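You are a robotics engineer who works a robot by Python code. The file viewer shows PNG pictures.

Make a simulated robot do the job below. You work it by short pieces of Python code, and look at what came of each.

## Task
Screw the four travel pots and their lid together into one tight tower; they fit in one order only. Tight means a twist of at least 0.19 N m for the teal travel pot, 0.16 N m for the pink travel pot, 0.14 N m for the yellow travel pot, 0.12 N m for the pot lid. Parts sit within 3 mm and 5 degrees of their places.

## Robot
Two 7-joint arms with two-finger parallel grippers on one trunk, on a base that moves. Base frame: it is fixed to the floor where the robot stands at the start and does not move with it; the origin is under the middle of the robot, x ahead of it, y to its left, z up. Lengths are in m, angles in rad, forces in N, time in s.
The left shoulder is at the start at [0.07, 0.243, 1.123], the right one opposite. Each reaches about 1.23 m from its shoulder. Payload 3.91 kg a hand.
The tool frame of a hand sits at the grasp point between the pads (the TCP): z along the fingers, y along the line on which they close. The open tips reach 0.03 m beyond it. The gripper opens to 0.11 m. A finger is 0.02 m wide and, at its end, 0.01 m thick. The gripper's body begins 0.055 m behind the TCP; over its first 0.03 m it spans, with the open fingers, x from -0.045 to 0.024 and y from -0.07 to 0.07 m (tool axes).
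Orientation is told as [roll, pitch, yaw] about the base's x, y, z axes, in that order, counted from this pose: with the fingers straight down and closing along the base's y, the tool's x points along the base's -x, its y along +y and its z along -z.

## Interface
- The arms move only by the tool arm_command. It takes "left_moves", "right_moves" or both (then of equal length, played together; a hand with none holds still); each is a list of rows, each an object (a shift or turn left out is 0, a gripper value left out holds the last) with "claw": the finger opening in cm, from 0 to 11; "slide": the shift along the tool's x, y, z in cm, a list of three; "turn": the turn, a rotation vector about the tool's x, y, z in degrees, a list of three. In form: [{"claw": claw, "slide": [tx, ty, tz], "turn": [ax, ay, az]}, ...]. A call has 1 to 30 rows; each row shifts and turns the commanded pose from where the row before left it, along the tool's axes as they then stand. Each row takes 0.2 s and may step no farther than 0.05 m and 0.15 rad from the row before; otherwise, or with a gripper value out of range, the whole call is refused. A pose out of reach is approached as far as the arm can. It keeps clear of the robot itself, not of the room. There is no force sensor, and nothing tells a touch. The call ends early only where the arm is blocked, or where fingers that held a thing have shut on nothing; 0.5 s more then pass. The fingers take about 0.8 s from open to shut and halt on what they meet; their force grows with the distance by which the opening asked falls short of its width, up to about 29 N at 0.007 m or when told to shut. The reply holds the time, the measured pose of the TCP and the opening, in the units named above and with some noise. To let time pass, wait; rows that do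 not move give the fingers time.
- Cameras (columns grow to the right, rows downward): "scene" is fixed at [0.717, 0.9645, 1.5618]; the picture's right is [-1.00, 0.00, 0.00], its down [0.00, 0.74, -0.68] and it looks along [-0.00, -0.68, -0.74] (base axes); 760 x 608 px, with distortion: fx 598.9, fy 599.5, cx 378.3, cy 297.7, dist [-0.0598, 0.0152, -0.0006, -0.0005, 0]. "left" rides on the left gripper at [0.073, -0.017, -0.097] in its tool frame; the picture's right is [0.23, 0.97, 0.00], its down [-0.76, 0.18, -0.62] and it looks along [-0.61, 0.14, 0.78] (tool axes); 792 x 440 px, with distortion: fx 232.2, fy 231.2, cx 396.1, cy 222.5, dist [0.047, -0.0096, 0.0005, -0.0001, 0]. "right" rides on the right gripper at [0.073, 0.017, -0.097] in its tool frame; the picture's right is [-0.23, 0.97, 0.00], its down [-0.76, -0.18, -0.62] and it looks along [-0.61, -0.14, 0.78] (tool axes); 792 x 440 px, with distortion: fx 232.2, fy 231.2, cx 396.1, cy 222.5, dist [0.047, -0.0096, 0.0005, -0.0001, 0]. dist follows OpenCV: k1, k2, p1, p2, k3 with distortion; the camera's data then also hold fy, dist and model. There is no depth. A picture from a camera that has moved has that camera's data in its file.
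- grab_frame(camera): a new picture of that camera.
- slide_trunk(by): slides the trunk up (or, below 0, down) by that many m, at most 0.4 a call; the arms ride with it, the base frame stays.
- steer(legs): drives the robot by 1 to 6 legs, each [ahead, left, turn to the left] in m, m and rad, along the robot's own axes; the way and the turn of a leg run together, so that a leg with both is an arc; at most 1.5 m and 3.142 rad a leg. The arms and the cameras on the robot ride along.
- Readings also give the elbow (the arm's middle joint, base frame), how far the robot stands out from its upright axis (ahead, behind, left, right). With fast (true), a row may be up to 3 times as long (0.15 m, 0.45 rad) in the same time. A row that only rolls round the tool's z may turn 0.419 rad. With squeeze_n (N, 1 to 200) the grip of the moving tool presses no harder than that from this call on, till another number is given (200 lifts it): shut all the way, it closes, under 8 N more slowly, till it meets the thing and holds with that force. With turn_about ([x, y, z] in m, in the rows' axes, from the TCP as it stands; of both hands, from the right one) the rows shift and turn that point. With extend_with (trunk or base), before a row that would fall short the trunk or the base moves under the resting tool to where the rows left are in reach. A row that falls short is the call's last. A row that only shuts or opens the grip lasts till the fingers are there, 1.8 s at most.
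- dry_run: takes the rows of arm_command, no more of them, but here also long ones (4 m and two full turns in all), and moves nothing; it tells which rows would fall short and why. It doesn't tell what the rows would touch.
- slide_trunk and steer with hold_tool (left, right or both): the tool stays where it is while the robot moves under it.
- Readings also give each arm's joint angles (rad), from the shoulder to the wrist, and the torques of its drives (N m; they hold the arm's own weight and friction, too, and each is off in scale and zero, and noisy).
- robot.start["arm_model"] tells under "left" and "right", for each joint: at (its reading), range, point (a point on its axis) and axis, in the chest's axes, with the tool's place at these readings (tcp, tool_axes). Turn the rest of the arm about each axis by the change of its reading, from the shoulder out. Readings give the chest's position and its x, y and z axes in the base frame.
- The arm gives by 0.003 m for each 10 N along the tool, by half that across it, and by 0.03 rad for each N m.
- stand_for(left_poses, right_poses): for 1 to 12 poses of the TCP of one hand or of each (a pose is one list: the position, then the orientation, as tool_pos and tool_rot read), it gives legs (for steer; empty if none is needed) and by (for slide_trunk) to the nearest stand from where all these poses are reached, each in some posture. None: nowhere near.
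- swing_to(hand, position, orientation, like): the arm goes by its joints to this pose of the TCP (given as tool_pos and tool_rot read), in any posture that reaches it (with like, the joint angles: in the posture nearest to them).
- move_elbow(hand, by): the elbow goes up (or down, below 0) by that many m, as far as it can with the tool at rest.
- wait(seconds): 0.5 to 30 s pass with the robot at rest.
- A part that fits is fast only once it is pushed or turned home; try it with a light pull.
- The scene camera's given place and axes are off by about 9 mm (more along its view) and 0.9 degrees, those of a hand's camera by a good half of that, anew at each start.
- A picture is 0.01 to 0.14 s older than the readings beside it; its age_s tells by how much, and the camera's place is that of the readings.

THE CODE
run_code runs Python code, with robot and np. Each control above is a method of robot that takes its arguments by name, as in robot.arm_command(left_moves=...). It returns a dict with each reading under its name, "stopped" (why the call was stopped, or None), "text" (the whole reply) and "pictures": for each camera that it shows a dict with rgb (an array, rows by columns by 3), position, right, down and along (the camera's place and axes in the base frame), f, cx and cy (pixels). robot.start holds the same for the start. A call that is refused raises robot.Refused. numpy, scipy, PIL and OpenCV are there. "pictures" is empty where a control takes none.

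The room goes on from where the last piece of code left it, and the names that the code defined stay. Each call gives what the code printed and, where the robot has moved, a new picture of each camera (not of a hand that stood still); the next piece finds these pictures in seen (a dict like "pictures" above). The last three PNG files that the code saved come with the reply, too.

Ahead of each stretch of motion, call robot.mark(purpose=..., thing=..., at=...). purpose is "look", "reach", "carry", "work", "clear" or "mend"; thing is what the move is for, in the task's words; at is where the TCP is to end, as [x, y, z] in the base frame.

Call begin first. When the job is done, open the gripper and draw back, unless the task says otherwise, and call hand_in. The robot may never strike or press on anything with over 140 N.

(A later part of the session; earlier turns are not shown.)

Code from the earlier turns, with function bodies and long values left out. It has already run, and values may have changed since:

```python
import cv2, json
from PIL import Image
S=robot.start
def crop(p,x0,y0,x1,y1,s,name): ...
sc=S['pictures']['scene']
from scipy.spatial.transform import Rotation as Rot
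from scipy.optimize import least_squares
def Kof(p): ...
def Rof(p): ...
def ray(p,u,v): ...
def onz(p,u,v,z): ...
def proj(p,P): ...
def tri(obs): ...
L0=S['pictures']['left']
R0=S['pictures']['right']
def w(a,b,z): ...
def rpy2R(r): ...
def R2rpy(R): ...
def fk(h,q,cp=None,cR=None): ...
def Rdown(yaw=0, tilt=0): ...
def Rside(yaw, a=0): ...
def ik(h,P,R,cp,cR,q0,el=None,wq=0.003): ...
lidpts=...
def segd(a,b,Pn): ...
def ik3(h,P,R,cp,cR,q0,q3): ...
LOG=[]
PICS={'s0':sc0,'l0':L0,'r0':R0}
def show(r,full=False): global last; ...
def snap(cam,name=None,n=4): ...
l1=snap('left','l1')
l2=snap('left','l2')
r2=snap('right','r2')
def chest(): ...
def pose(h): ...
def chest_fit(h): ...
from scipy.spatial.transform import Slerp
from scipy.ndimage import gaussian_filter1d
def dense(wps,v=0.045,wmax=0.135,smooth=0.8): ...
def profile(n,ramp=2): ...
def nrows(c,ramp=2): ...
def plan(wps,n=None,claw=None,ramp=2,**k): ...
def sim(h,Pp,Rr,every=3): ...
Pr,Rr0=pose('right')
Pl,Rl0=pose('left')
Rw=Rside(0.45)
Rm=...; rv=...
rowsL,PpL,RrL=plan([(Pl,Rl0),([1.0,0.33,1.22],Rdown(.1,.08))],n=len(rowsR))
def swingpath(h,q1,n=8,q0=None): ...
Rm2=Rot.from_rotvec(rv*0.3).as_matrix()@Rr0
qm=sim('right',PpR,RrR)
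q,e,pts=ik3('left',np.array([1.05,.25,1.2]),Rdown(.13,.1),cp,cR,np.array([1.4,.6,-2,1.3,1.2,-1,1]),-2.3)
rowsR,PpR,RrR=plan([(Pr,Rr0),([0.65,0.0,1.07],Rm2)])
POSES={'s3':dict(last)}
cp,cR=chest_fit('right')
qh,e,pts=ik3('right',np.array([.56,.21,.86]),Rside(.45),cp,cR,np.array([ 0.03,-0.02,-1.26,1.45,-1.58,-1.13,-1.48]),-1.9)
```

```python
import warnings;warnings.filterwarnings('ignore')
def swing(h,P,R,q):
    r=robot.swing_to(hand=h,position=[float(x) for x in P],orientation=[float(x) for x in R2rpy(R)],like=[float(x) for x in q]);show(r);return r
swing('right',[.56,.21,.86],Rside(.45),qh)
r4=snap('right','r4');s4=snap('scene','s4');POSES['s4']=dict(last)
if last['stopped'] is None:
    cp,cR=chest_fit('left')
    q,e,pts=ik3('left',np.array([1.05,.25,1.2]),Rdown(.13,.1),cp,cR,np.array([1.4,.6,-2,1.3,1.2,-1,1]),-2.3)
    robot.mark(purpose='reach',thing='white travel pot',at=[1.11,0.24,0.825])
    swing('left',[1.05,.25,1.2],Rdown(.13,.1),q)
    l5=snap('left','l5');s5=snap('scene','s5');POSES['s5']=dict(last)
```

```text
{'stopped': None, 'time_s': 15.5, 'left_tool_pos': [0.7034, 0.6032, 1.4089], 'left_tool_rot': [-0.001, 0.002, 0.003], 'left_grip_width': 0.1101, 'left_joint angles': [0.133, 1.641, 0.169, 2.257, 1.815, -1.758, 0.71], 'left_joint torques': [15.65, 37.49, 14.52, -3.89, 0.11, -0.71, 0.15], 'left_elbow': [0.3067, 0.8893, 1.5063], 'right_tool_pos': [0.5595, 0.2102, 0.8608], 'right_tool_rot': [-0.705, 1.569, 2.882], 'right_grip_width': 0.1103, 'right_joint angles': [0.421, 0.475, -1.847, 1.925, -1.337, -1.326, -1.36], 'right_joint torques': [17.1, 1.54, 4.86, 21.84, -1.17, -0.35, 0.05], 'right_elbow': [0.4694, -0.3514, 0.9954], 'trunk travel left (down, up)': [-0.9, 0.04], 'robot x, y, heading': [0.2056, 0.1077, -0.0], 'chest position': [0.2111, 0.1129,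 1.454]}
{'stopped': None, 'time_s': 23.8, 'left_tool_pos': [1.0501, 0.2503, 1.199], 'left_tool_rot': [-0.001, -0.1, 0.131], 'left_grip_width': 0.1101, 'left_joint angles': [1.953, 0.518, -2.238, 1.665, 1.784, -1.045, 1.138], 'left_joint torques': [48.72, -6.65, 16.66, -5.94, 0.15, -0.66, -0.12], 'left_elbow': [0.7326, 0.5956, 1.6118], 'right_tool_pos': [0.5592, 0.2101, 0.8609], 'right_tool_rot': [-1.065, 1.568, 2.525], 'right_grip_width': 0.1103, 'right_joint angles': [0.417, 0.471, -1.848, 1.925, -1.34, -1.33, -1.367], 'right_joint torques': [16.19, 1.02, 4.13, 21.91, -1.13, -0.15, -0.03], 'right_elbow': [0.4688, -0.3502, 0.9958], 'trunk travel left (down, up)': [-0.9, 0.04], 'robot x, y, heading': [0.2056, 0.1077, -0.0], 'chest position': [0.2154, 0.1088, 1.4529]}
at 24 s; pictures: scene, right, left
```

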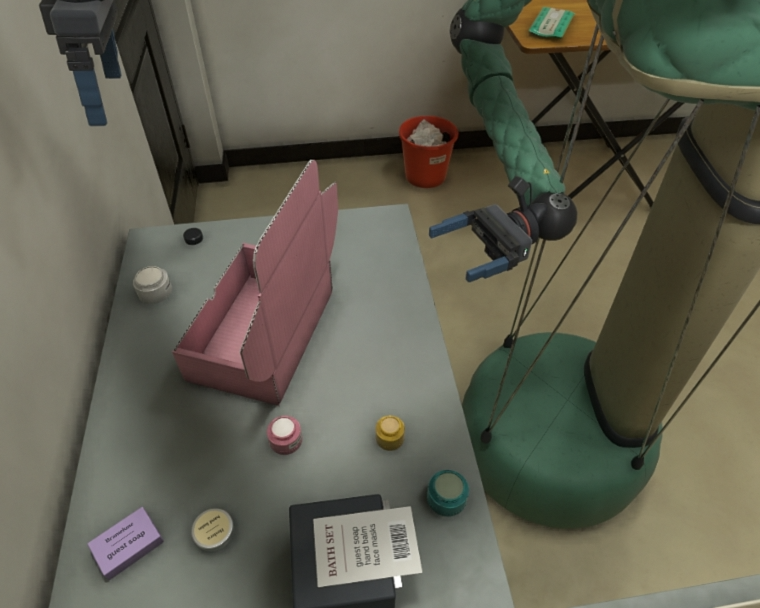

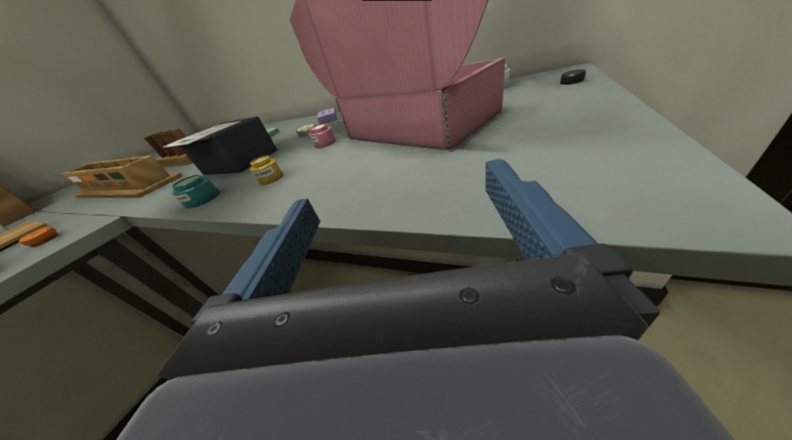

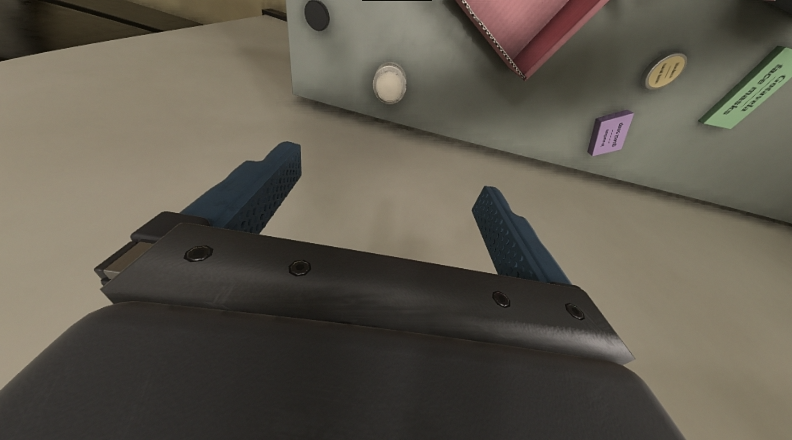

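```python
print(tri([(sc,149,276),(l5,389.5,83),(r2,467.5,125.5)]),onz(l5,389.5,83,.83),onz(l5,292,94,.787),onz(l5,790,221,.787))
Pl,Rl=pose('left')
rows,Pp,Rr=plan([(Pl,Rl),([1.092,.243,0.96],Rdown(.13,.1))])
sim('left',Pp,Rr)
t=robot.dry_run(left_moves=rows)['text'];print(t)
if 'every' in t:
    show(robot.arm_command(left_moves=rows))
    l6=snap('left','l6');s6=snap('scene','s6');r6=snap('right','r6');POSES['s6']=dict(last)
```

```text
(array([1.0946, 0.2433, 0.834 ]), [0.013863193123108615, 0.014704532914454112, 0.0008496020969444736]) [1.0811 0.2393 0.83  ] [1.1789 0.0691 0.787 ] [1.0306 1.3583 0.787 ]
0 [1.05  0.25  1.199] [ 1.95  0.52 -2.24  1.66  1.79 -1.05  1.13] 0.0 el [0.74 0.59 1.61] clr 0.254
3 [1.064 0.248 1.119] [ 1.85  0.48 -2.26  1.59  1.74 -0.98  1.13] 0.0 el [0.76 0.57 1.56] clr 0.256
6 [1.085 0.244 1.   ] [ 1.69  0.41 -2.29  1.44  1.7  -0.88  1.11] 0.0 el [0.79 0.54 1.48] clr 0.235
8 [1.092 0.243 0.96 ] [ 1.63  0.38 -2.29  1.38  1.69 -0.85  1.09] 0.0 el [0.8  0.53 1.45] clr 0.212
every row is in reach
{'stopped': None, 'time_s': 26.0, 'left_tool_pos': [1.091, 0.2423, 0.9599], 'left_tool_rot': [-0.001, -0.1, 0.131], 'left_grip_width': 0.1101, 'left_joint angles': [1.571, 0.424, -2.18, 1.377, 1.587, -0.92, 1.11], 'left_joint torques': [52.24, -2.17, 13.77, -3.57, -0.01, -0.38, 0.02], 'left_elbow': [0.7799, 0.5456, 1.432], 'right_tool_pos': [0.5591, 0.2098, 0.861], 'right_tool_rot': [-1.234, 1.568, 2.354], 'right_grip_width': 0.1103, 'right_joint angles': [0.417, 0.471, -1.848, 1.927, -1.34, -1.33, -1.368], 'right_joint torques': [16.84, 2.76, 4.04, 20.68, -1.07, -0.27, 0.08], 'right_elbow': [0.4688, -0.3502, 0.9958], "left joints allow a turn about the tool's z of": [4.014, -1.92], 'trunk travel left (down, up)': [-0.9, 0.04], 'robot x, y, heading': [0.2056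, 0.1077, -0.0], 'chest position': [0.2159, 0.1083, 1.4524]}
at 26 s; pictures: scene, right, left
```

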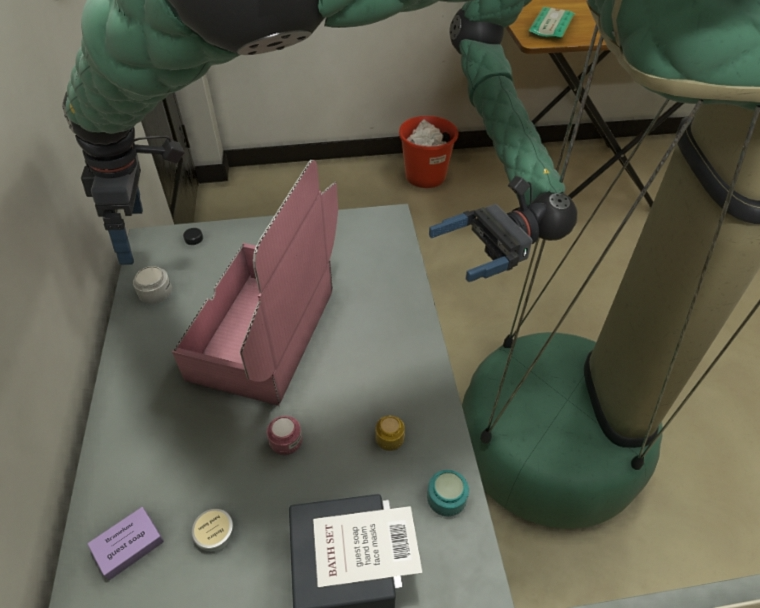

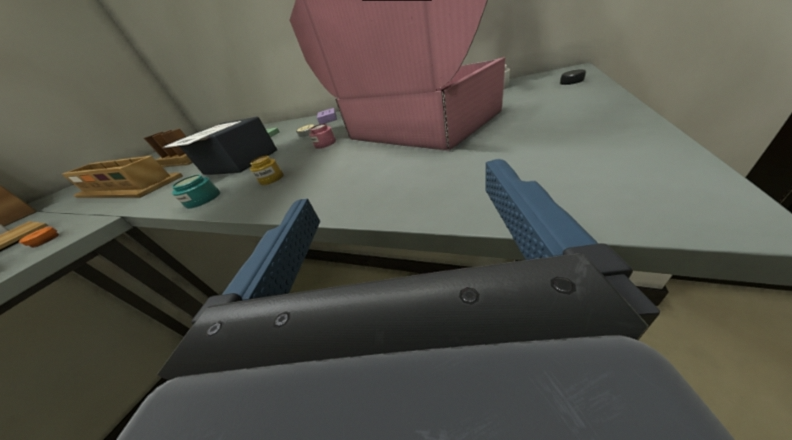

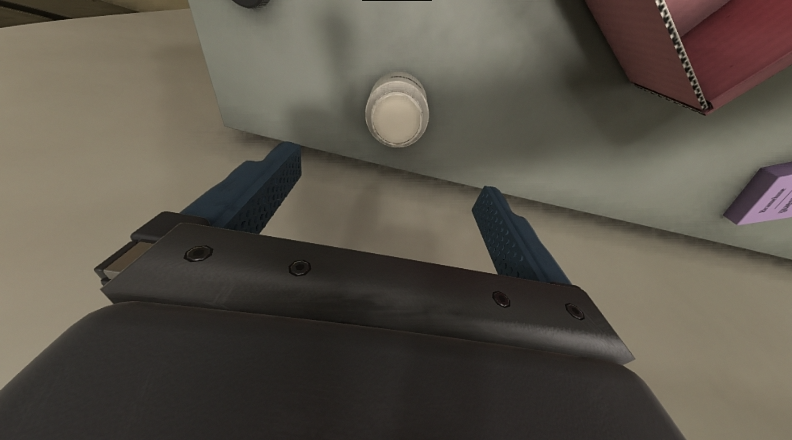

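```python
from PIL import ImageDraw
def montage(items,name,h=12,s=10,cols=6,gain=1.0):
    n=len(items);W=(2*h+1)*s;im=Image.new('RGB',(cols*W,((n+cols-1)//cols)*W));d=ImageDraw.Draw(im)
    for i,(pn,lab,u,v) in enumerate(items):
        x0=int(round(u))-h;y0=int(round(v))-h
        c=Image.fromarray(PICS[pn]['rgb']).crop((x0,y0,x0+2*h+1,y0+2*h+1));a=np.array(c).astype(float);a=np.clip(a*230/max(np.percentile(a,99),1),0,255).astype(np.uint8)
        X=(i%cols)*W;Y=(i//cols)*W;im.paste(Image.fromarray(a).resize((W,W),Image.BICUBIC),(X,Y))
        cx=X+(u-x0+.5)*s;cy=Y+(v-y0+.5)*s
        d.line([cx-6,cy,cx+6,cy],fill=(255,0,0));d.line([cx,cy-6,cx,cy+6],fill=(255,0,0));d.text((X+3,Y+3),f'{i} {pn} {lab} {u:.1f},{v:.1f}',fill=(255,255,0));d.rectangle([X,Y,X+W,Y+W],outline=(0,0,0))
    im.save(name)
def blob(pn,u,v,tol=22,h=35):
    a=cv2.cvtColor(PICS[pn]['rgb'],cv2.COLOR_RGB2LAB).astype(np.float32);x0=max(int(u)-h,0);y0=max(int(v)-h,0)
    c=cv2.resize(a[y0:int(v)+h,x0:int(u)+h],None,fx=4,fy=4,interpolation=cv2.INTER_CUBIC);iu=int((u-x0+.5)*4);iv=int((v-y0+.5)*4)
    ref=c[iv-4:iv+5,iu-4:iu+5].mean((0,1));m=(np.linalg.norm((c-ref)*[0.6,1,1],axis=2)<tol).astype(np.uint8)
    n,lb=cv2.connectedComponents(m);m=(lb==lb[iv,iu]).astype(np.uint8)
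    ct=max(cv2.findContours(m,cv2.RETR_EXTERNAL,cv2.CHAIN_APPROX_NONE)[0],key=len);e=cv2.fitEllipse(ct)
    return x0+(e[0][0]+.5)/4-.5,y0+(e[0][1]+.5)/4-.5,e[1][0]/4,e[1][1]/4
seeds=[('s0','yel',389.7,425.3),('l0','yel',393.4,217.4),('l1','yel',396,150),('l2','yel',371,56),
('s0','teal',448.5,485.7),('l0','teal',453.1,194.9),('l1','teal',433,133),('l2','teal',417,27),
('s0','pink',283,427.5),('l1','pink',386,191),('l2','pink',363,122),('r1','pink',652,60),('r3','pink',579,8),
('s0','white',149,276),('l1','white',298.5,230.5),('r2','white',467.5,125.5),('l5','white',389.5,83),('l6','white',396,117)]
OBS=[]
for pn,lab,u,v in seeds:
    b=blob(pn,u,v,tol={'yel':11,'teal':17,'pink':28,'white':9}[lab]);OBS.append((pn,lab,b[0],b[1]));print(pn,lab,np.round(b,2))
montage(OBS,'a.png',h=17,s=7)
C=[('s0','C1',408,204),('l0','C1',60,109),('l1','C1',205,79),('r0','C1',411,6),('r1','C1',405,21),('r3','C1',327,177),
('s0','C2',129,229),('r1','C2',452,210),('r2','C2',411,165),('l5','C2',294,94),('l6','C2',223,125),('r4','C2',591,64),
('l0','C3',547,167),('l1','C3',494,117),('r4','C3',122,217),
('s0','B1',174,352),('r0','B1',733,226),('r1','B1',590,147),('r2','B1',560,69),('l5','B1',525,79),('l6','B1',707,111),('r3','B1',601,82),
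('s0','B2',243,244),('r0','B2',575,216),('r1','B2',499,141),('r2','B2',449,61),('r4','B2',504,58),
('s0','SO',89,541),('r1','SO',674,143),('r2','SO',662,70),('l5','SO',593,156),('l2','SO',399,199),('l1','SO',411,244),('l6','SO',737,224)]
montage(C,'b.png')
F=[('l6','f1',301,146),('l6','f2',301,175),('l6','f3',484,187),('l6','f4',472,209),('l6','s1',198,253),('l6','s2',299,268),('l6','s3',501,299),('l6','s4',575,311),
('r3','f1',308,199),('r3','f2',320,221),('r3','f3',486,162),('r3','f4',486,190),('r3','s1',214,329),('r3','s2',282,319),('r3','s3',469,296),('r3','s4',563,285)]
montage(F,'c.png',h=16,s=10,cols=4)
```

```text
s0 yel [389.68 425.11  13.77  16.42]
l0 yel [393.45 217.37   9.03  11.79]
l1 yel [395.72 149.98   7.43   7.92]
l2 yel [370.25  55.62  14.07  15.94]
s0 teal [448.61 485.88  25.07  28.3 ]
l0 teal [453.21 195.14  16.06  21.09]
l1 teal [432.54 132.86  11.82  13.27]
l2 teal [404.33  26.28  51.36  71.88]
s0 pink [282.48 427.1   17.85  21.9 ]
l1 pink [386.12 191.42   7.24   8.88]
l2 pink [361.99 121.7   10.33  11.77]
r1 pink [651.7   60.35  10.37  19.79]
r3 pink [579.56   8.2    9.38  18.57]
s0 white [148.63 276.02  15.44  25.16]
l1 white [298.14 231.38   7.09  11.49]
r2 white [467.29 126.89  13.56  16.83]
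l5 white [388.17  81.96  19.62  22.91]
l6 white [397.16 110.83  53.62  56.22]
at 26 s; pictures: a.png, b.png, c.png
```

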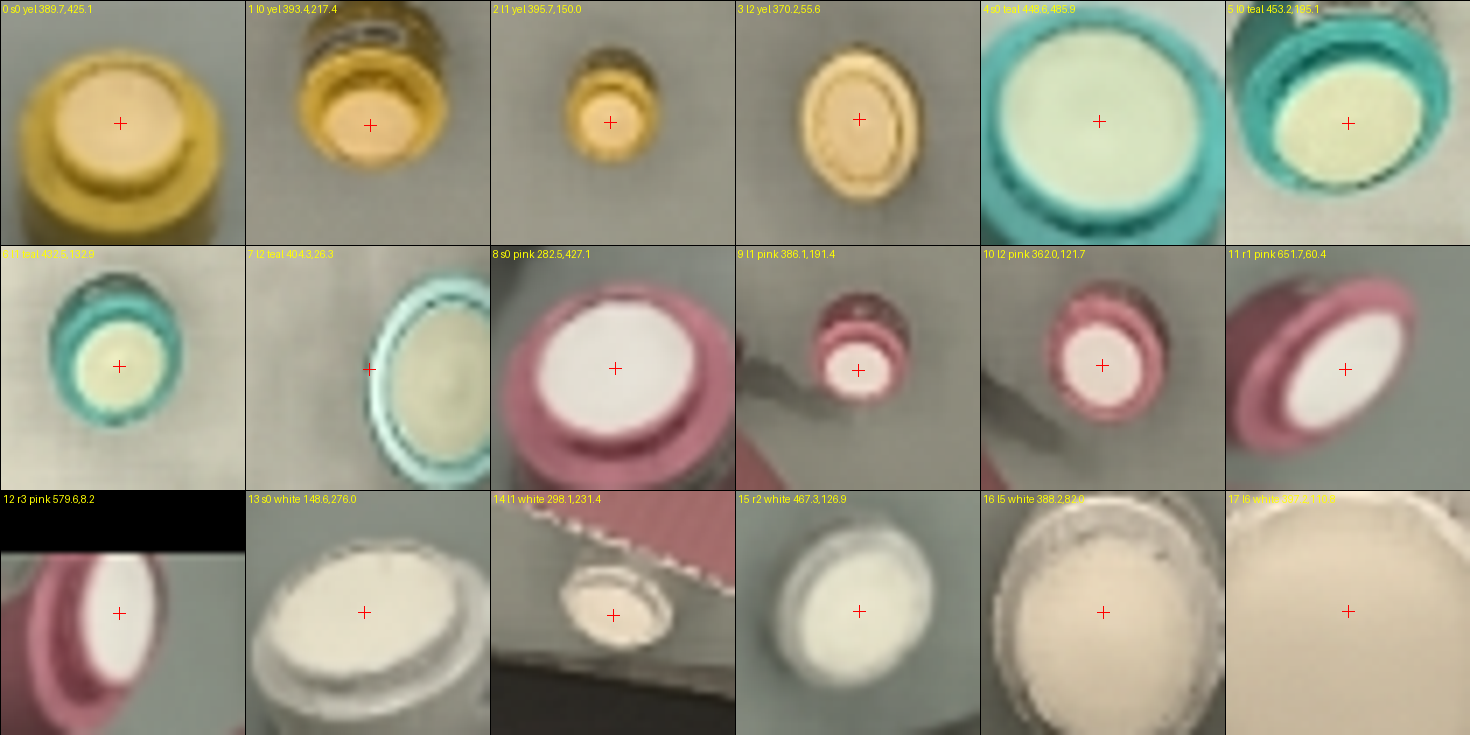

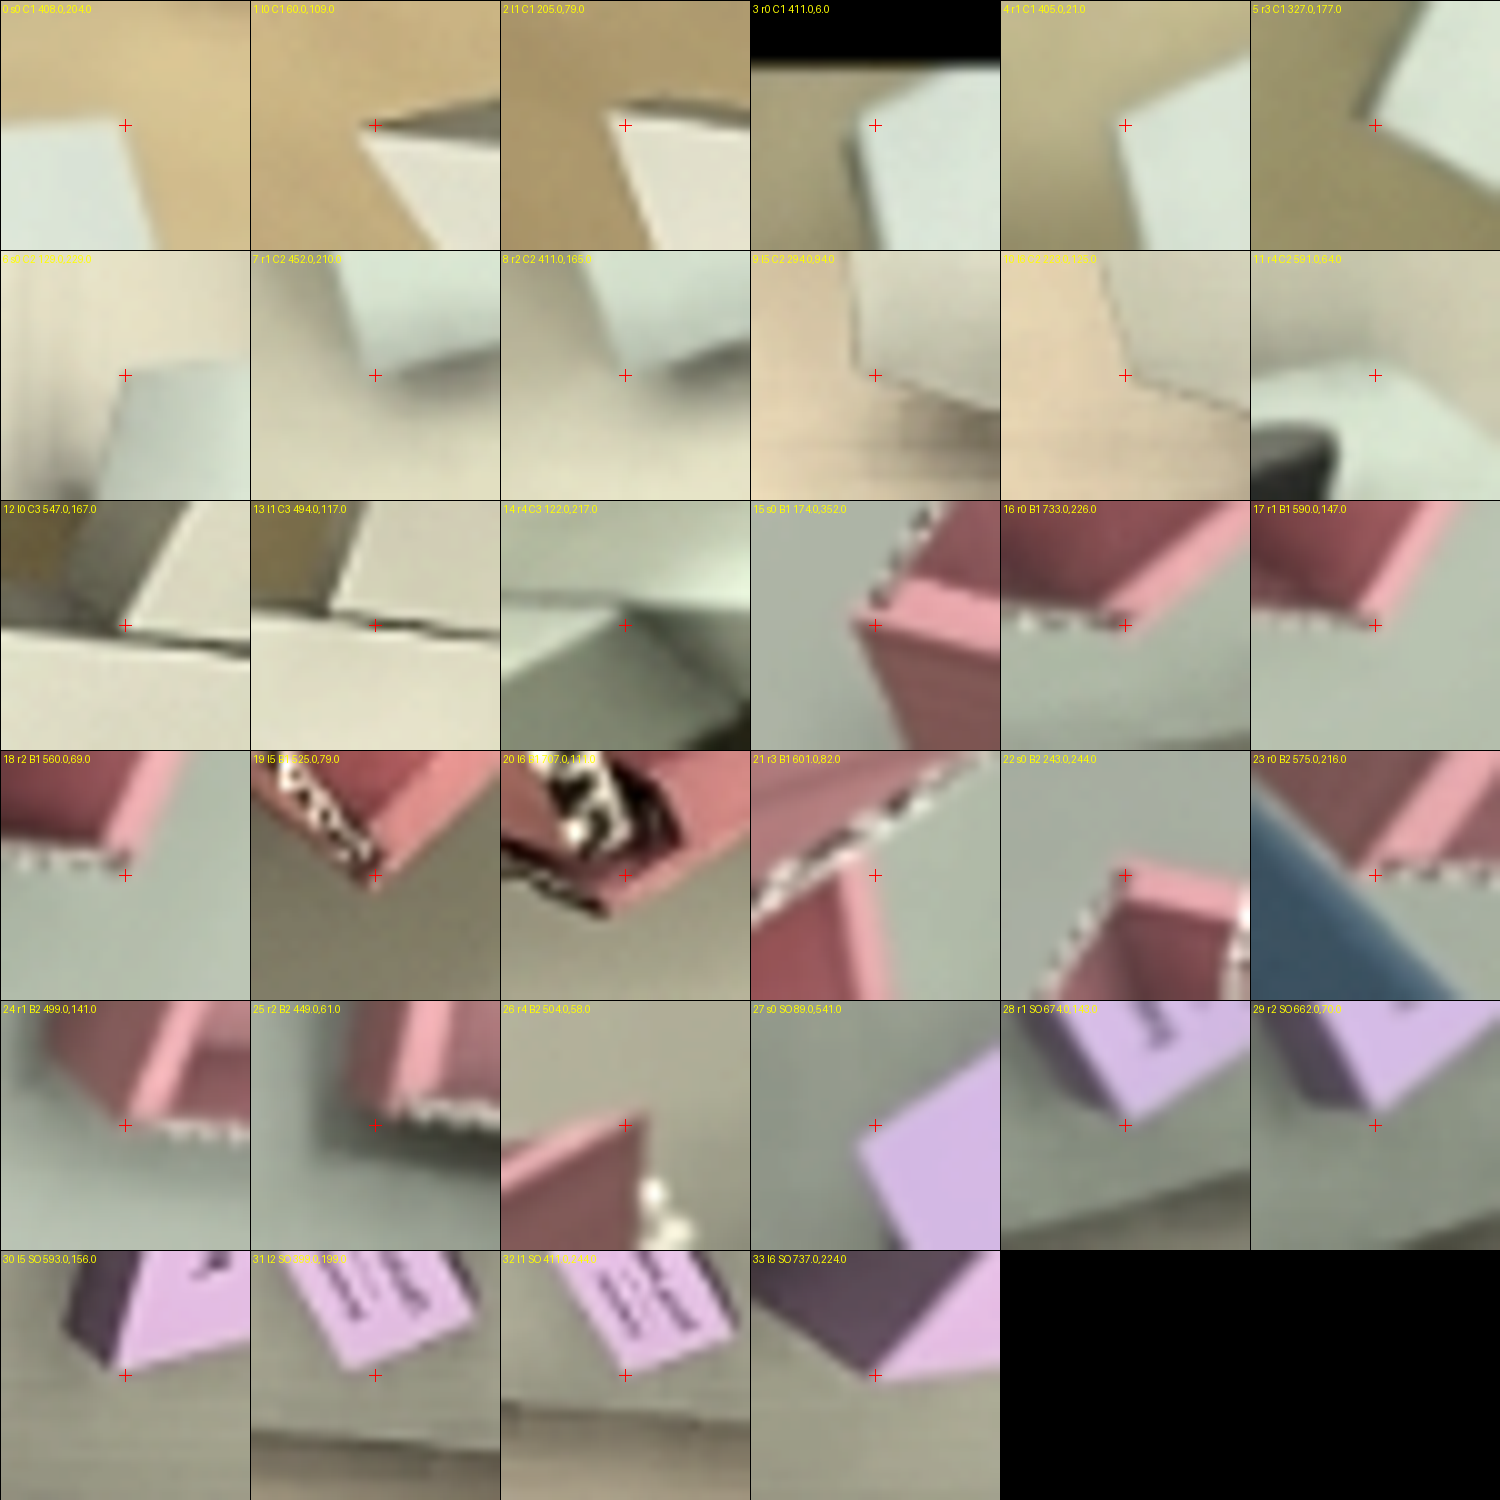

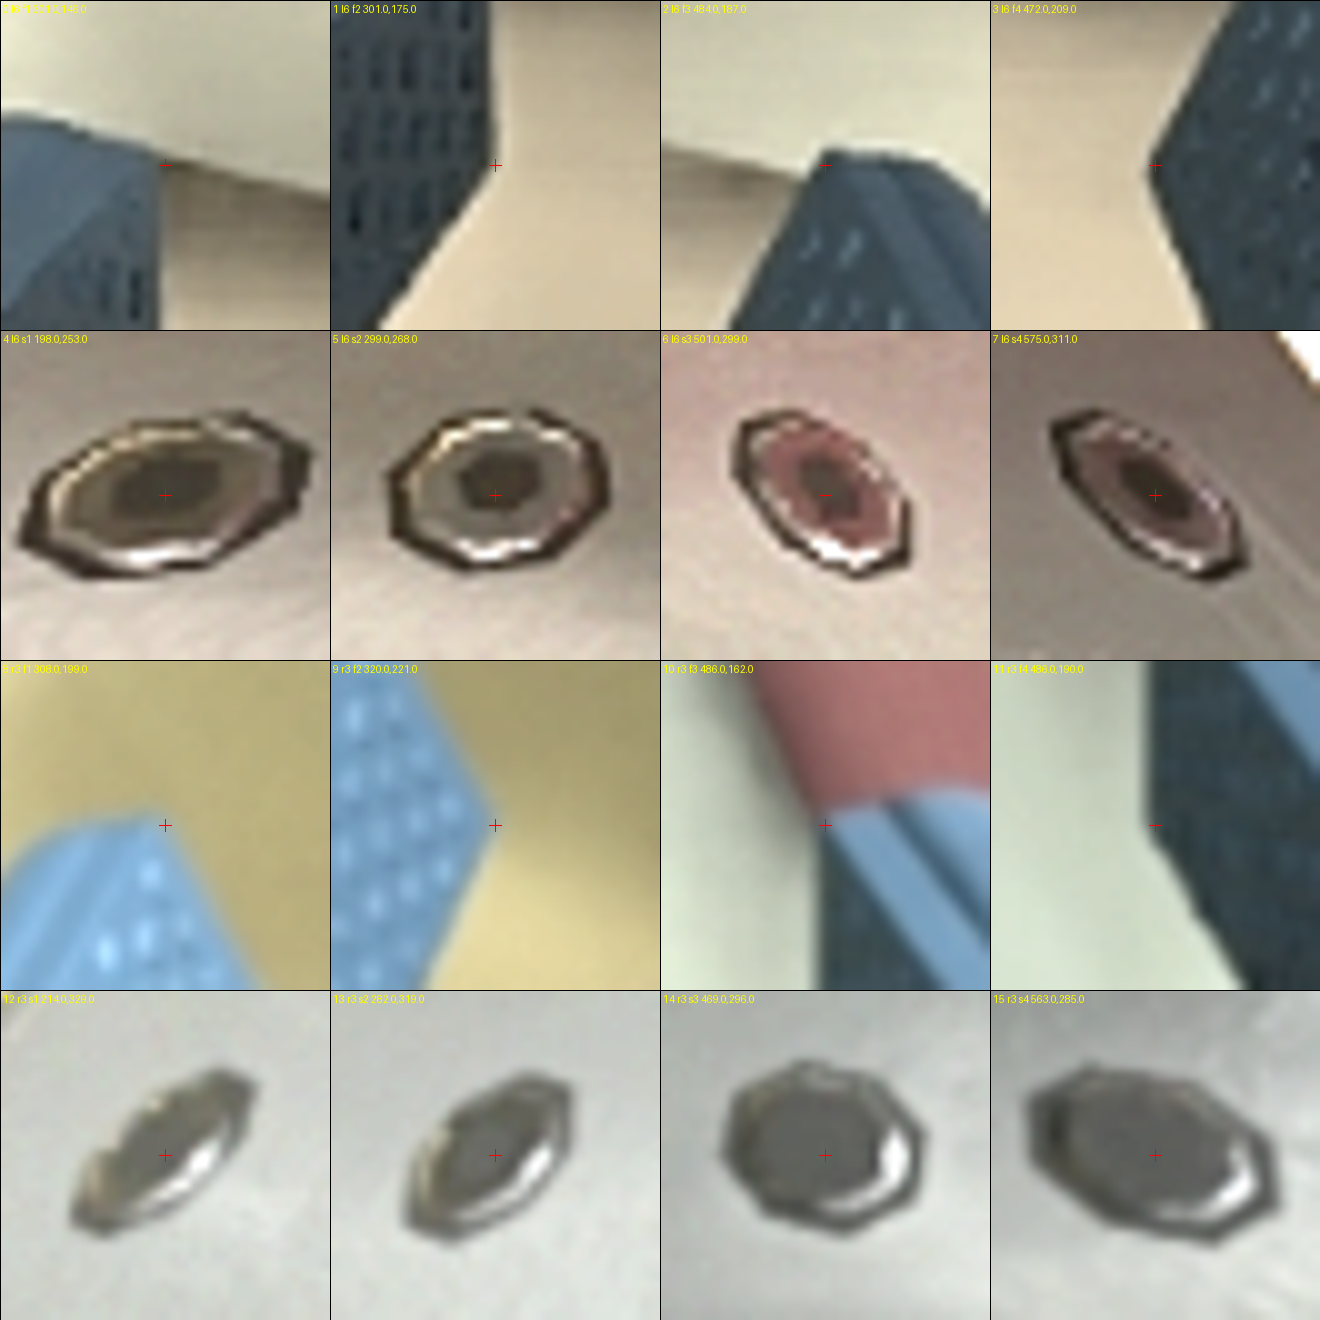

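```python
dC=[(-.5,-1),(-1.8,.7),(-2,-1.5),(-1.9,-.7),(-1.1,-.4),(-.7,-.3),(0,-.5),(-.7,.3),(0,.6),(-1.7,-.5),(.8,0),(.5,-1.8),(-.6,.4),(-4.5,-1.7),(0,-1.8),(-2.4,-.3),(.5,1.3),(.4,.5),(.8,-.5),(0,1.5),(-1.5,4.2),None,(-.3,-1.7),(-1.5,.3),(.3,.1),(1.1,-1.2),(2.5,-1.5),(-1.9,1.9),(.8,0),(.2,-.9),(-1.3,-.4),(-2.6,-.3),(.4,0),(-.9,.7)]
dF=[(-.5,-1.2),(.1,0),(.1,-1.5),(-.8,.7),(0,0),(.4,-.5),(-.3,0),(-.6,0),(-.5,-1.3),(.3,0),(-.7,-1.3),(-1,0),(-.2,-.2),(-.6,.3),(0,-.8),(-.2,0)]
OB=[o for i,o in enumerate(OBS) if i not in(7,12,16,17)]+[('l2','teal',415.5,28),('l5','white',388.5,85.5)]+[(c[0],c[1],c[2]+d[0],c[3]+d[1]) for c,d in zip(C,dC) if d]
FO=[(c[0][0],c[1],c[2]+d[0],c[3]+d[1]) for c,d in zip(F,dF)]
MOUNT={}
for h,p in(('left',l6),('right',r6)):
    P,R=pose(h);MOUNT[h[0]]=(R.T@(p['position']-P),R.T@Rof(p));print(MOUNT[h[0]])
for h,p in(('left',L0),('right',R0)):
    P,R=np.array(S[h+'_tool_pos']),rpy2R(S[h+'_tool_rot']);print(R.T@(p['position']-P))
def corr(p,e):
    q=dict(p);R=Rof(p);q['position']=p['position']+R@e[:3];R=R@Rot.from_rotvec(e[3:]).as_matrix();q['right'],q['down'],q['along']=R.T;return q
def toolcam(c):
    q=dict(PICS[c+'0']);q['position']=MOUNT[c][0];q['right'],q['down'],q['along']=MOUNT[c][1].T;return q
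KN=[]  # (pic, known 3d point, u, v)
def BA(usefing=True,verbose=True):
    names=sorted({o[1] for o in OB});X0=[tri([(PICS[o[0]],o[2],o[3]) for o in OB if o[1]==n])[0] for n in names]
    pn=sorted({o[0] for o in OB if o[0][0]!='s'});N=len(names)
    def un(x): return {'s':x[:6],'l':x[6:12],'r':x[12:18]},x[18:24],dict(zip(names,x[24:24+3*N].reshape(-1,3))),dict(zip(pn,x[24+3*N:].reshape(-1,6)))
    def f(x,v=False):
        E,g,X,pe=un(x);r=[]
        cams={k:corr(corr(PICS[k],E[k[0]]),pe.get(k,np.zeros(6))) for k in {o[0] for o in OB}|{o[0] for o in KN}}
        for k,n,u,vv in OB:
            d=proj(cams[k],X[n])[0]-[u,vv];r+=list(d/0.4)
            if v and np.abs(d).max()>.7:print(k,n,d)
        for k,P,u,vv in KN:
            d=proj(cams[k],P)[0]-[u,vv];r+=list(d/0.8)
            if v:print(k,P,d)
        fx,fz=g[0],g[1]
        T={'f1':[fx,-.055,fz],'f2':[-fx,-.055,fz],'f3':[fx,.055,fz],'f4':[-fx,.055,fz],'s1':[g[2],-g[4],g[3]],'s2':[g[2],-g[5],g[3]],'s3':[g[2],g[5],g[3]],'s4':[g[2],g[4],g[3]]}
        tc={c:corr(toolcam(c),E[c]) for c in 'lr'}
        for c,n,u,vv in FO:
            d=proj(tc[c],T[n])[0]-[u,vv];r+=list(d/((0.5 if n[0]=='f' else 1.0) if usefing else 100))
            if v and np.abs(d).max()>.7:print(c,n,d)
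        r+=list(E['s']/[.006,.006,.01,.01,.01,.01])+list(E['l']/[.003,.003,.005,.006,.006,.006])+list(E['r']/[.003,.003,.005,.006,.006,.006])
        r+=[(fx-.01)/.001,(fz-.03)/.001,(g[2]-.024)/.003]
        for k in pn:r+=list(pe[k]/[.0008,.0008,.0008,.0015,.0015,.0015])
        r+=[(X['C1'][2]-X['C2'][2])/.0003,(X['C1'][2]-X['C3'][2])/.0003]
        return np.array(r)
    x0=np.concatenate([np.zeros(18),[.01,.03,.022,-.065,.04,.02],np.ravel(X0),np.zeros(6*len(pn))])
    s=least_squares(f,x0,loss='soft_l1',f_scale=2,x_scale=0.003);f(s.x,verbose);E,g,X,pe=un(s.x)
    sd=np.sqrt(np.diag(np.linalg.pinv(s.jac.T@s.jac)))
    print('cost',s.cost,len(s.fun)-len(x0),E,'g',g);print('sd',sd[:18])
    for i,n in enumerate(names):print(n,X[n],sd[24+3*i:27+3*i])
    if verbose:
        for k in pn:print(k,pe[k])
    return E,X
E,X=BA()
montage([('s6','',429,226),('s6','',466,272),('s6','',125,260),('s5','',96,122),('s0','',354,100),('s0','',574,335)],'a.png',h=18,s=10,cols=3)
crop(l6,350,60,446,156,10,'b.png')
```

```text
(array([ 0.0727, -0.0154, -0.0974]), array([[ 0.2282, -0.7615, -0.6066],
       [ 0.9736,  0.1787,  0.1419],
       [ 0.0003, -0.6231,  0.7821]]))
(array([ 0.0726,  0.0168, -0.0972]), array([[-0.2257, -0.7628, -0.6058],
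       [ 0.9741, -0.1759, -0.1416],
       [ 0.0014, -0.6221,  0.7829]]))
[ 0.0727 -0.0156 -0.0991]
[ 0.0729  0.0189 -0.0971]
r f3 [0.0524 0.7855]
cost 25.610608137230845 99 {'s': array([-0.0006, -0.0046,  0.0137, -0.0054,  0.01  ,  0.0165]), 'l': array([ 0.0019,  0.0041,  0.0025, -0.0068, -0.0127, -0.0059]), 'r': array([ 0.0018, -0.002 , -0.0013,  0.003 , -0.0056, -0.0045])} g [ 0.0096  0.0293  0.0228 -0.0633  0.0456  0.025 ]
sd [0.0023 0.0027 0.0016 0.0026 0.0023 0.0019 0.0002 0.0006 0.0006 0.0018 0.0013 0.0012 0.0002 0.0006 0.0006 0.0018 0.0012 0.0013]
B1 [1.0045 0.4305 0.8745] [0.0008 0.0007 0.001 ]
B2 [0.9317 0.2021 0.8743] [0.0008 0.0006 0.0009]
C1 [0.6413 0.0103 0.7978] [0.0007 0.0007 0.0011]
C2 [1.1835 0.0711 0.7978] [0.0011 0.0008 0.0011]
C3 [0.5542 0.7702 0.7978] [0.001  0.0015 0.0011]
SO [1.0731 0.6824 0.8196] [0.001  0.0009 0.0011]
pink [0.8419 0.5319 0.8338] [0.0009 0.0008 0.0012]
teal [0.6236 0.6219 0.8335] [0.0009 0.0008 0.0017]
white [1.093  0.2395 0.8365] [0.001  0.0008 0.0015]
yel [0.6951 0.5318 0.8335] [0.001  0.0008 0.0016]
l0 [-0.      0.      0.0003 -0.0001 -0.     -0.0001]
l1 [-0.0001  0.0001  0.0001  0.0001 -0.0005  0.0003]
l2 [-0.0001  0.0004  0.0003 -0.001  -0.0002 -0.0002]
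l5 [ 0.001   0.0002  0.0003 -0.0004  0.0015  0.0005]
l6 [-0.0004 -0.0002 -0.0002 -0.0001 -0.0006 -0.0004]
r0 [-0.0004 -0.0003  0.      0.0004 -0.0006 -0.0005]
r1 [-0.0002  0.0001 -0.0005  0.0005 -0.      0.0005]
r2 [ 0.0001 -0.     -0.      0.0004  0.0001  0.0003]
r3 [ 0.0008 -0.0001  0.0002  0.      0.001   0.0002]
r4 [-0.0001  0.0005 -0.0006 -0.0005 -0.0008 -0.002 ]
at 26 s; pictures: a.png, b.png
```

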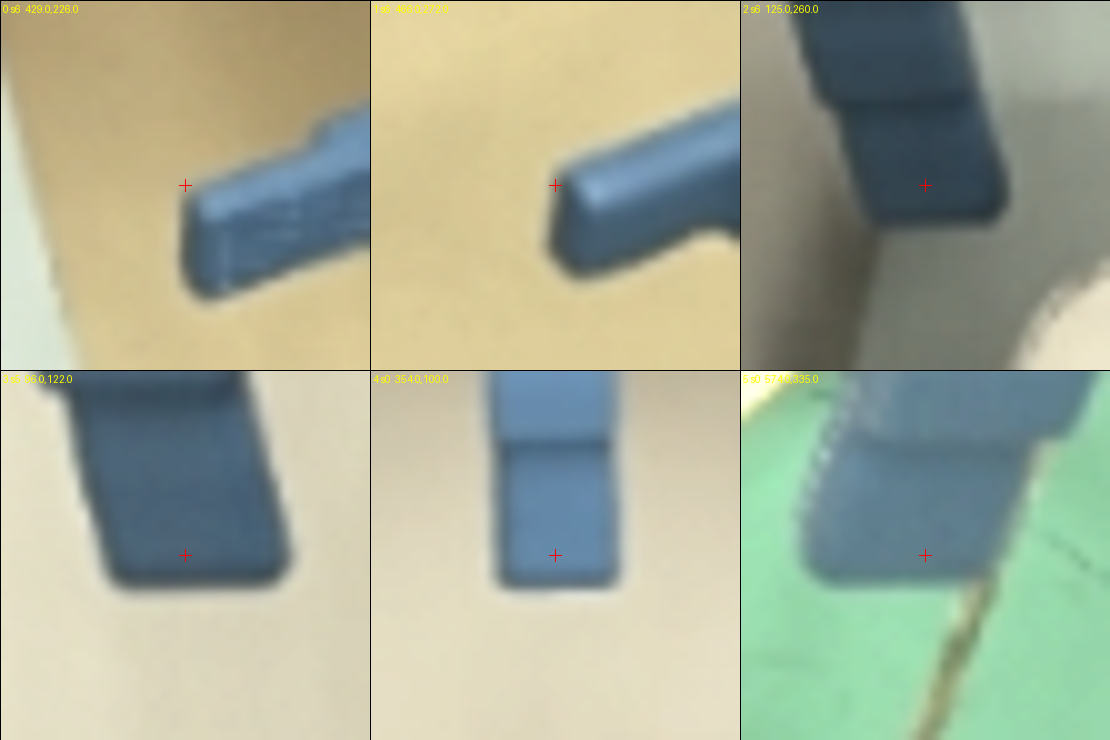

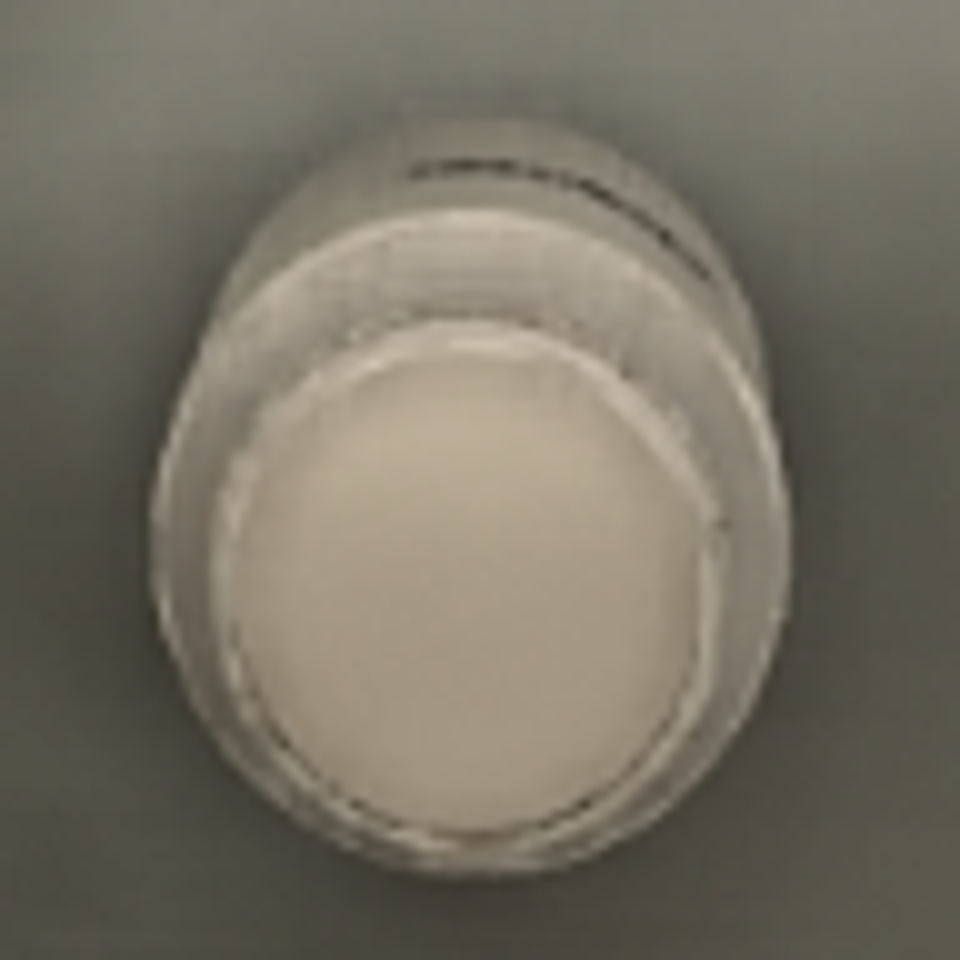

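```python
a_=np.radians(13.1);b_=np.radians(38.5)
for c,sg in(('l',1),('r',-1)):
    rt=np.array([sg*np.sin(a_),np.cos(a_),0]);al=np.array([-np.sin(b_)*np.cos(a_),sg*np.sin(b_)*np.sin(a_),np.cos(b_)])
    MOUNT[c]=(np.array([0.073,-sg*0.017,-0.097]),np.array([rt,np.cross(al,rt),al]).T)
def toolof(pn):
    p=PICS[pn];m=MOUNT[pn[0]];R=Rof(p)@m[1].T;R=Rot.from_matrix(R).as_matrix();return p['position']-R@m[0],R
for pn,rd in(('l0',S),('r0',S),('l1',LOG[0]),('r1',LOG[0]),('l2',LOG[1]),('r2',LOG[1]),('r3',LOG[2]),('r4',LOG[3]),('l5',LOG[4]),('l6',LOG[5]),('r6',LOG[5])):
    h='left' if pn[0]=='l' else 'right';P,R=toolof(pn);print(pn,(P-rd[h+'_tool_pos'])*1000,Rot.from_matrix(R@rpy2R(rd[h+'_tool_rot']).T).as_rotvec())
E,X=BA(verbose=False)
def cam(pn): return corr(PICS[pn],E[pn[0]])
for pn,uv in(('l6',(125.9,264.3)),('l5',(97.3,125.5)),('r0',(354.3,103.6)),('l0',(571.5,338.2))):
    P,R=toolof(pn);print(pn,proj(cam('s0'),[P+R@[0,.063,.0293]]),uv)
th=np.linspace(0,2*np.pi,73)
def circ(c,r,z,R=np.eye(3)): return np.array(c)+np.c_[r*np.cos(th),r*np.sin(th),z+0*th]@R.T
def overlay(pn,curves,s=None,pad=8,W=500,c=None,gain=1):
    p=c or cam(pn);uv=[proj(p,cv) for cv in curves];A=np.vstack(uv);m=(A.min(0)+A.max(0))/2;h=int((A.max(0)-A.min(0)).max()/2)+pad
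    x0,y0=int(m[0])-h,int(m[1])-h;s=W/(2*h);im=Image.fromarray(np.clip(PICS[pn]['rgb']*float(gain),0,255).astype(np.uint8)).crop((x0,y0,x0+2*h,y0+2*h)).resize((W,W),Image.BICUBIC);d=ImageDraw.Draw(im)
    for i,u in enumerate(uv):
        for x,y in (u-[x0,y0]+.5)*s:d.ellipse([x-1,y-1,x+1,y+1],fill=[(255,0,0),(0,0,255),(0,255,0),(255,0,255)][i%4])
    d.text((3,3),pn,fill=(255,255,0));return im
def sheet(ims,name,cols=3):
    W=ims[0].size[0];o=Image.new('RGB',(W*min(cols,len(ims)),W*((len(ims)+cols-1)//cols)))
    for i,m in enumerate(ims):o.paste(m,((i%cols)*W,(i//cols)*W))
    o.save(name)
ZT=X['C1'][2]
DIM={'white':[.030,.030,.023,.0385],'teal':[.0262,.028,.0198,.0357],'pink':[.023,.028,.0165,.0357],'yel':[.0197,.028,.013,.0357]}
def potc(n,c=None,R=np.eye(3)):
    r,hb,rn,ht=DIM[n];c=[X[n][0],X[n][1],ZT] if c is None else c;return [circ(c,r,0,R),circ(c,r,hb,R),circ(c,rn,hb,R),circ(c,rn,ht,R)]
sheet([overlay('s0',potc('white')),overlay('l6',potc('white')),overlay('l5',potc('white')),overlay('s0',potc('teal')),overlay('l0',potc('teal')),overlay('r4',potc('teal'))],'a.png')
sheet([overlay('s0',potc('pink')),overlay('r3',potc('pink')),overlay('r4',potc('pink')),overlay('s0',potc('yel')),overlay('l0',potc('yel')),overlay('r4',potc('yel'))],'b.png')
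```

```text
l0 [0.2957 1.4615 2.1076] [ 0.0015  0.     -0.0008]
r0 [0.283  1.7308 0.217 ] [-0.0005 -0.0019 -0.0013]
l1 [0.5105 2.299  1.8501] [ 0.0018 -0.0011 -0.0008]
r1 [0.0454 1.7258 0.35  ] [-0.0025 -0.0005 -0.0014]
l2 [-1.3747  1.3355  1.2926] [ 0.0014 -0.0004 -0.0017]
r2 [-0.2495  1.5573  0.7733] [-0.0022  0.0007 -0.0011]
r3 [-0.583   0.4487  1.1879] [-0.0011 -0.     -0.0015]
r4 [-0.189   0.1257 -0.3684] [ 0.0002 -0.0004  0.0018]
l5 [-1.1296  0.0408  2.0965] [-0.0025 -0.0039 -0.0006]
l6 [0.034  1.7189 0.5123] [-0.0002 -0.0008  0.0016]
r6 [-0.2797  0.1252 -0.3801] [-0.0005 -0.0011  0.0013]
cost 25.87727761255119 99 {'s': array([-0.0005, -0.0039,  0.0127, -0.0053,  0.0097,  0.016 ]), 'l': array([ 0.0036,  0.0048,  0.0029, -0.0065, -0.0136, -0.0068]), 'r': array([ 0.0016, -0.0017, -0.001 ,  0.0032, -0.005 , -0.0049])} g [ 0.0096  0.0297  0.0231 -0.0632  0.0453  0.0248]
sd [0.0023 0.0027 0.0016 0.0026 0.0023 0.0019 0.0002 0.0006 0.0006 0.0018 0.0013 0.0012 0.0002 0.0006 0.0006 0.0018 0.0012 0.0013]
B1 [1.0048 0.4314 0.8744] [0.0008 0.0007 0.0009]
B2 [0.9322 0.2026 0.8739] [0.0008 0.0006 0.0009]
C1 [0.6416 0.0104 0.7974] [0.0007 0.0007 0.0011]
C2 [1.1842 0.0716 0.7974] [0.0011 0.0008 0.0011]
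C3 [0.5543 0.7712 0.7975] [0.001  0.0015 0.0011]
SO [1.0734 0.6834 0.819 ] [0.001  0.0009 0.0011]
pink [0.8421 0.5327 0.8334] [0.0009 0.0008 0.0012]
teal [0.6236 0.6228 0.8336] [0.0009 0.0008 0.0017]
white [1.0935 0.2403 0.8363] [0.001  0.0008 0.0014]
yel [0.6951 0.5328 0.8336] [0.001  0.0008 0.0016]
l6 [[125.8242 263.3311]] (125.9, 264.3)
l5 [[ 97.3443 123.688 ]] (97.3, 125.5)
r0 [[354.8517 101.9091]] (354.3, 103.6)
l0 [[572.4253 336.7323]] (571.5, 338.2)
at 26 s; pictures: a.png, b.png
```

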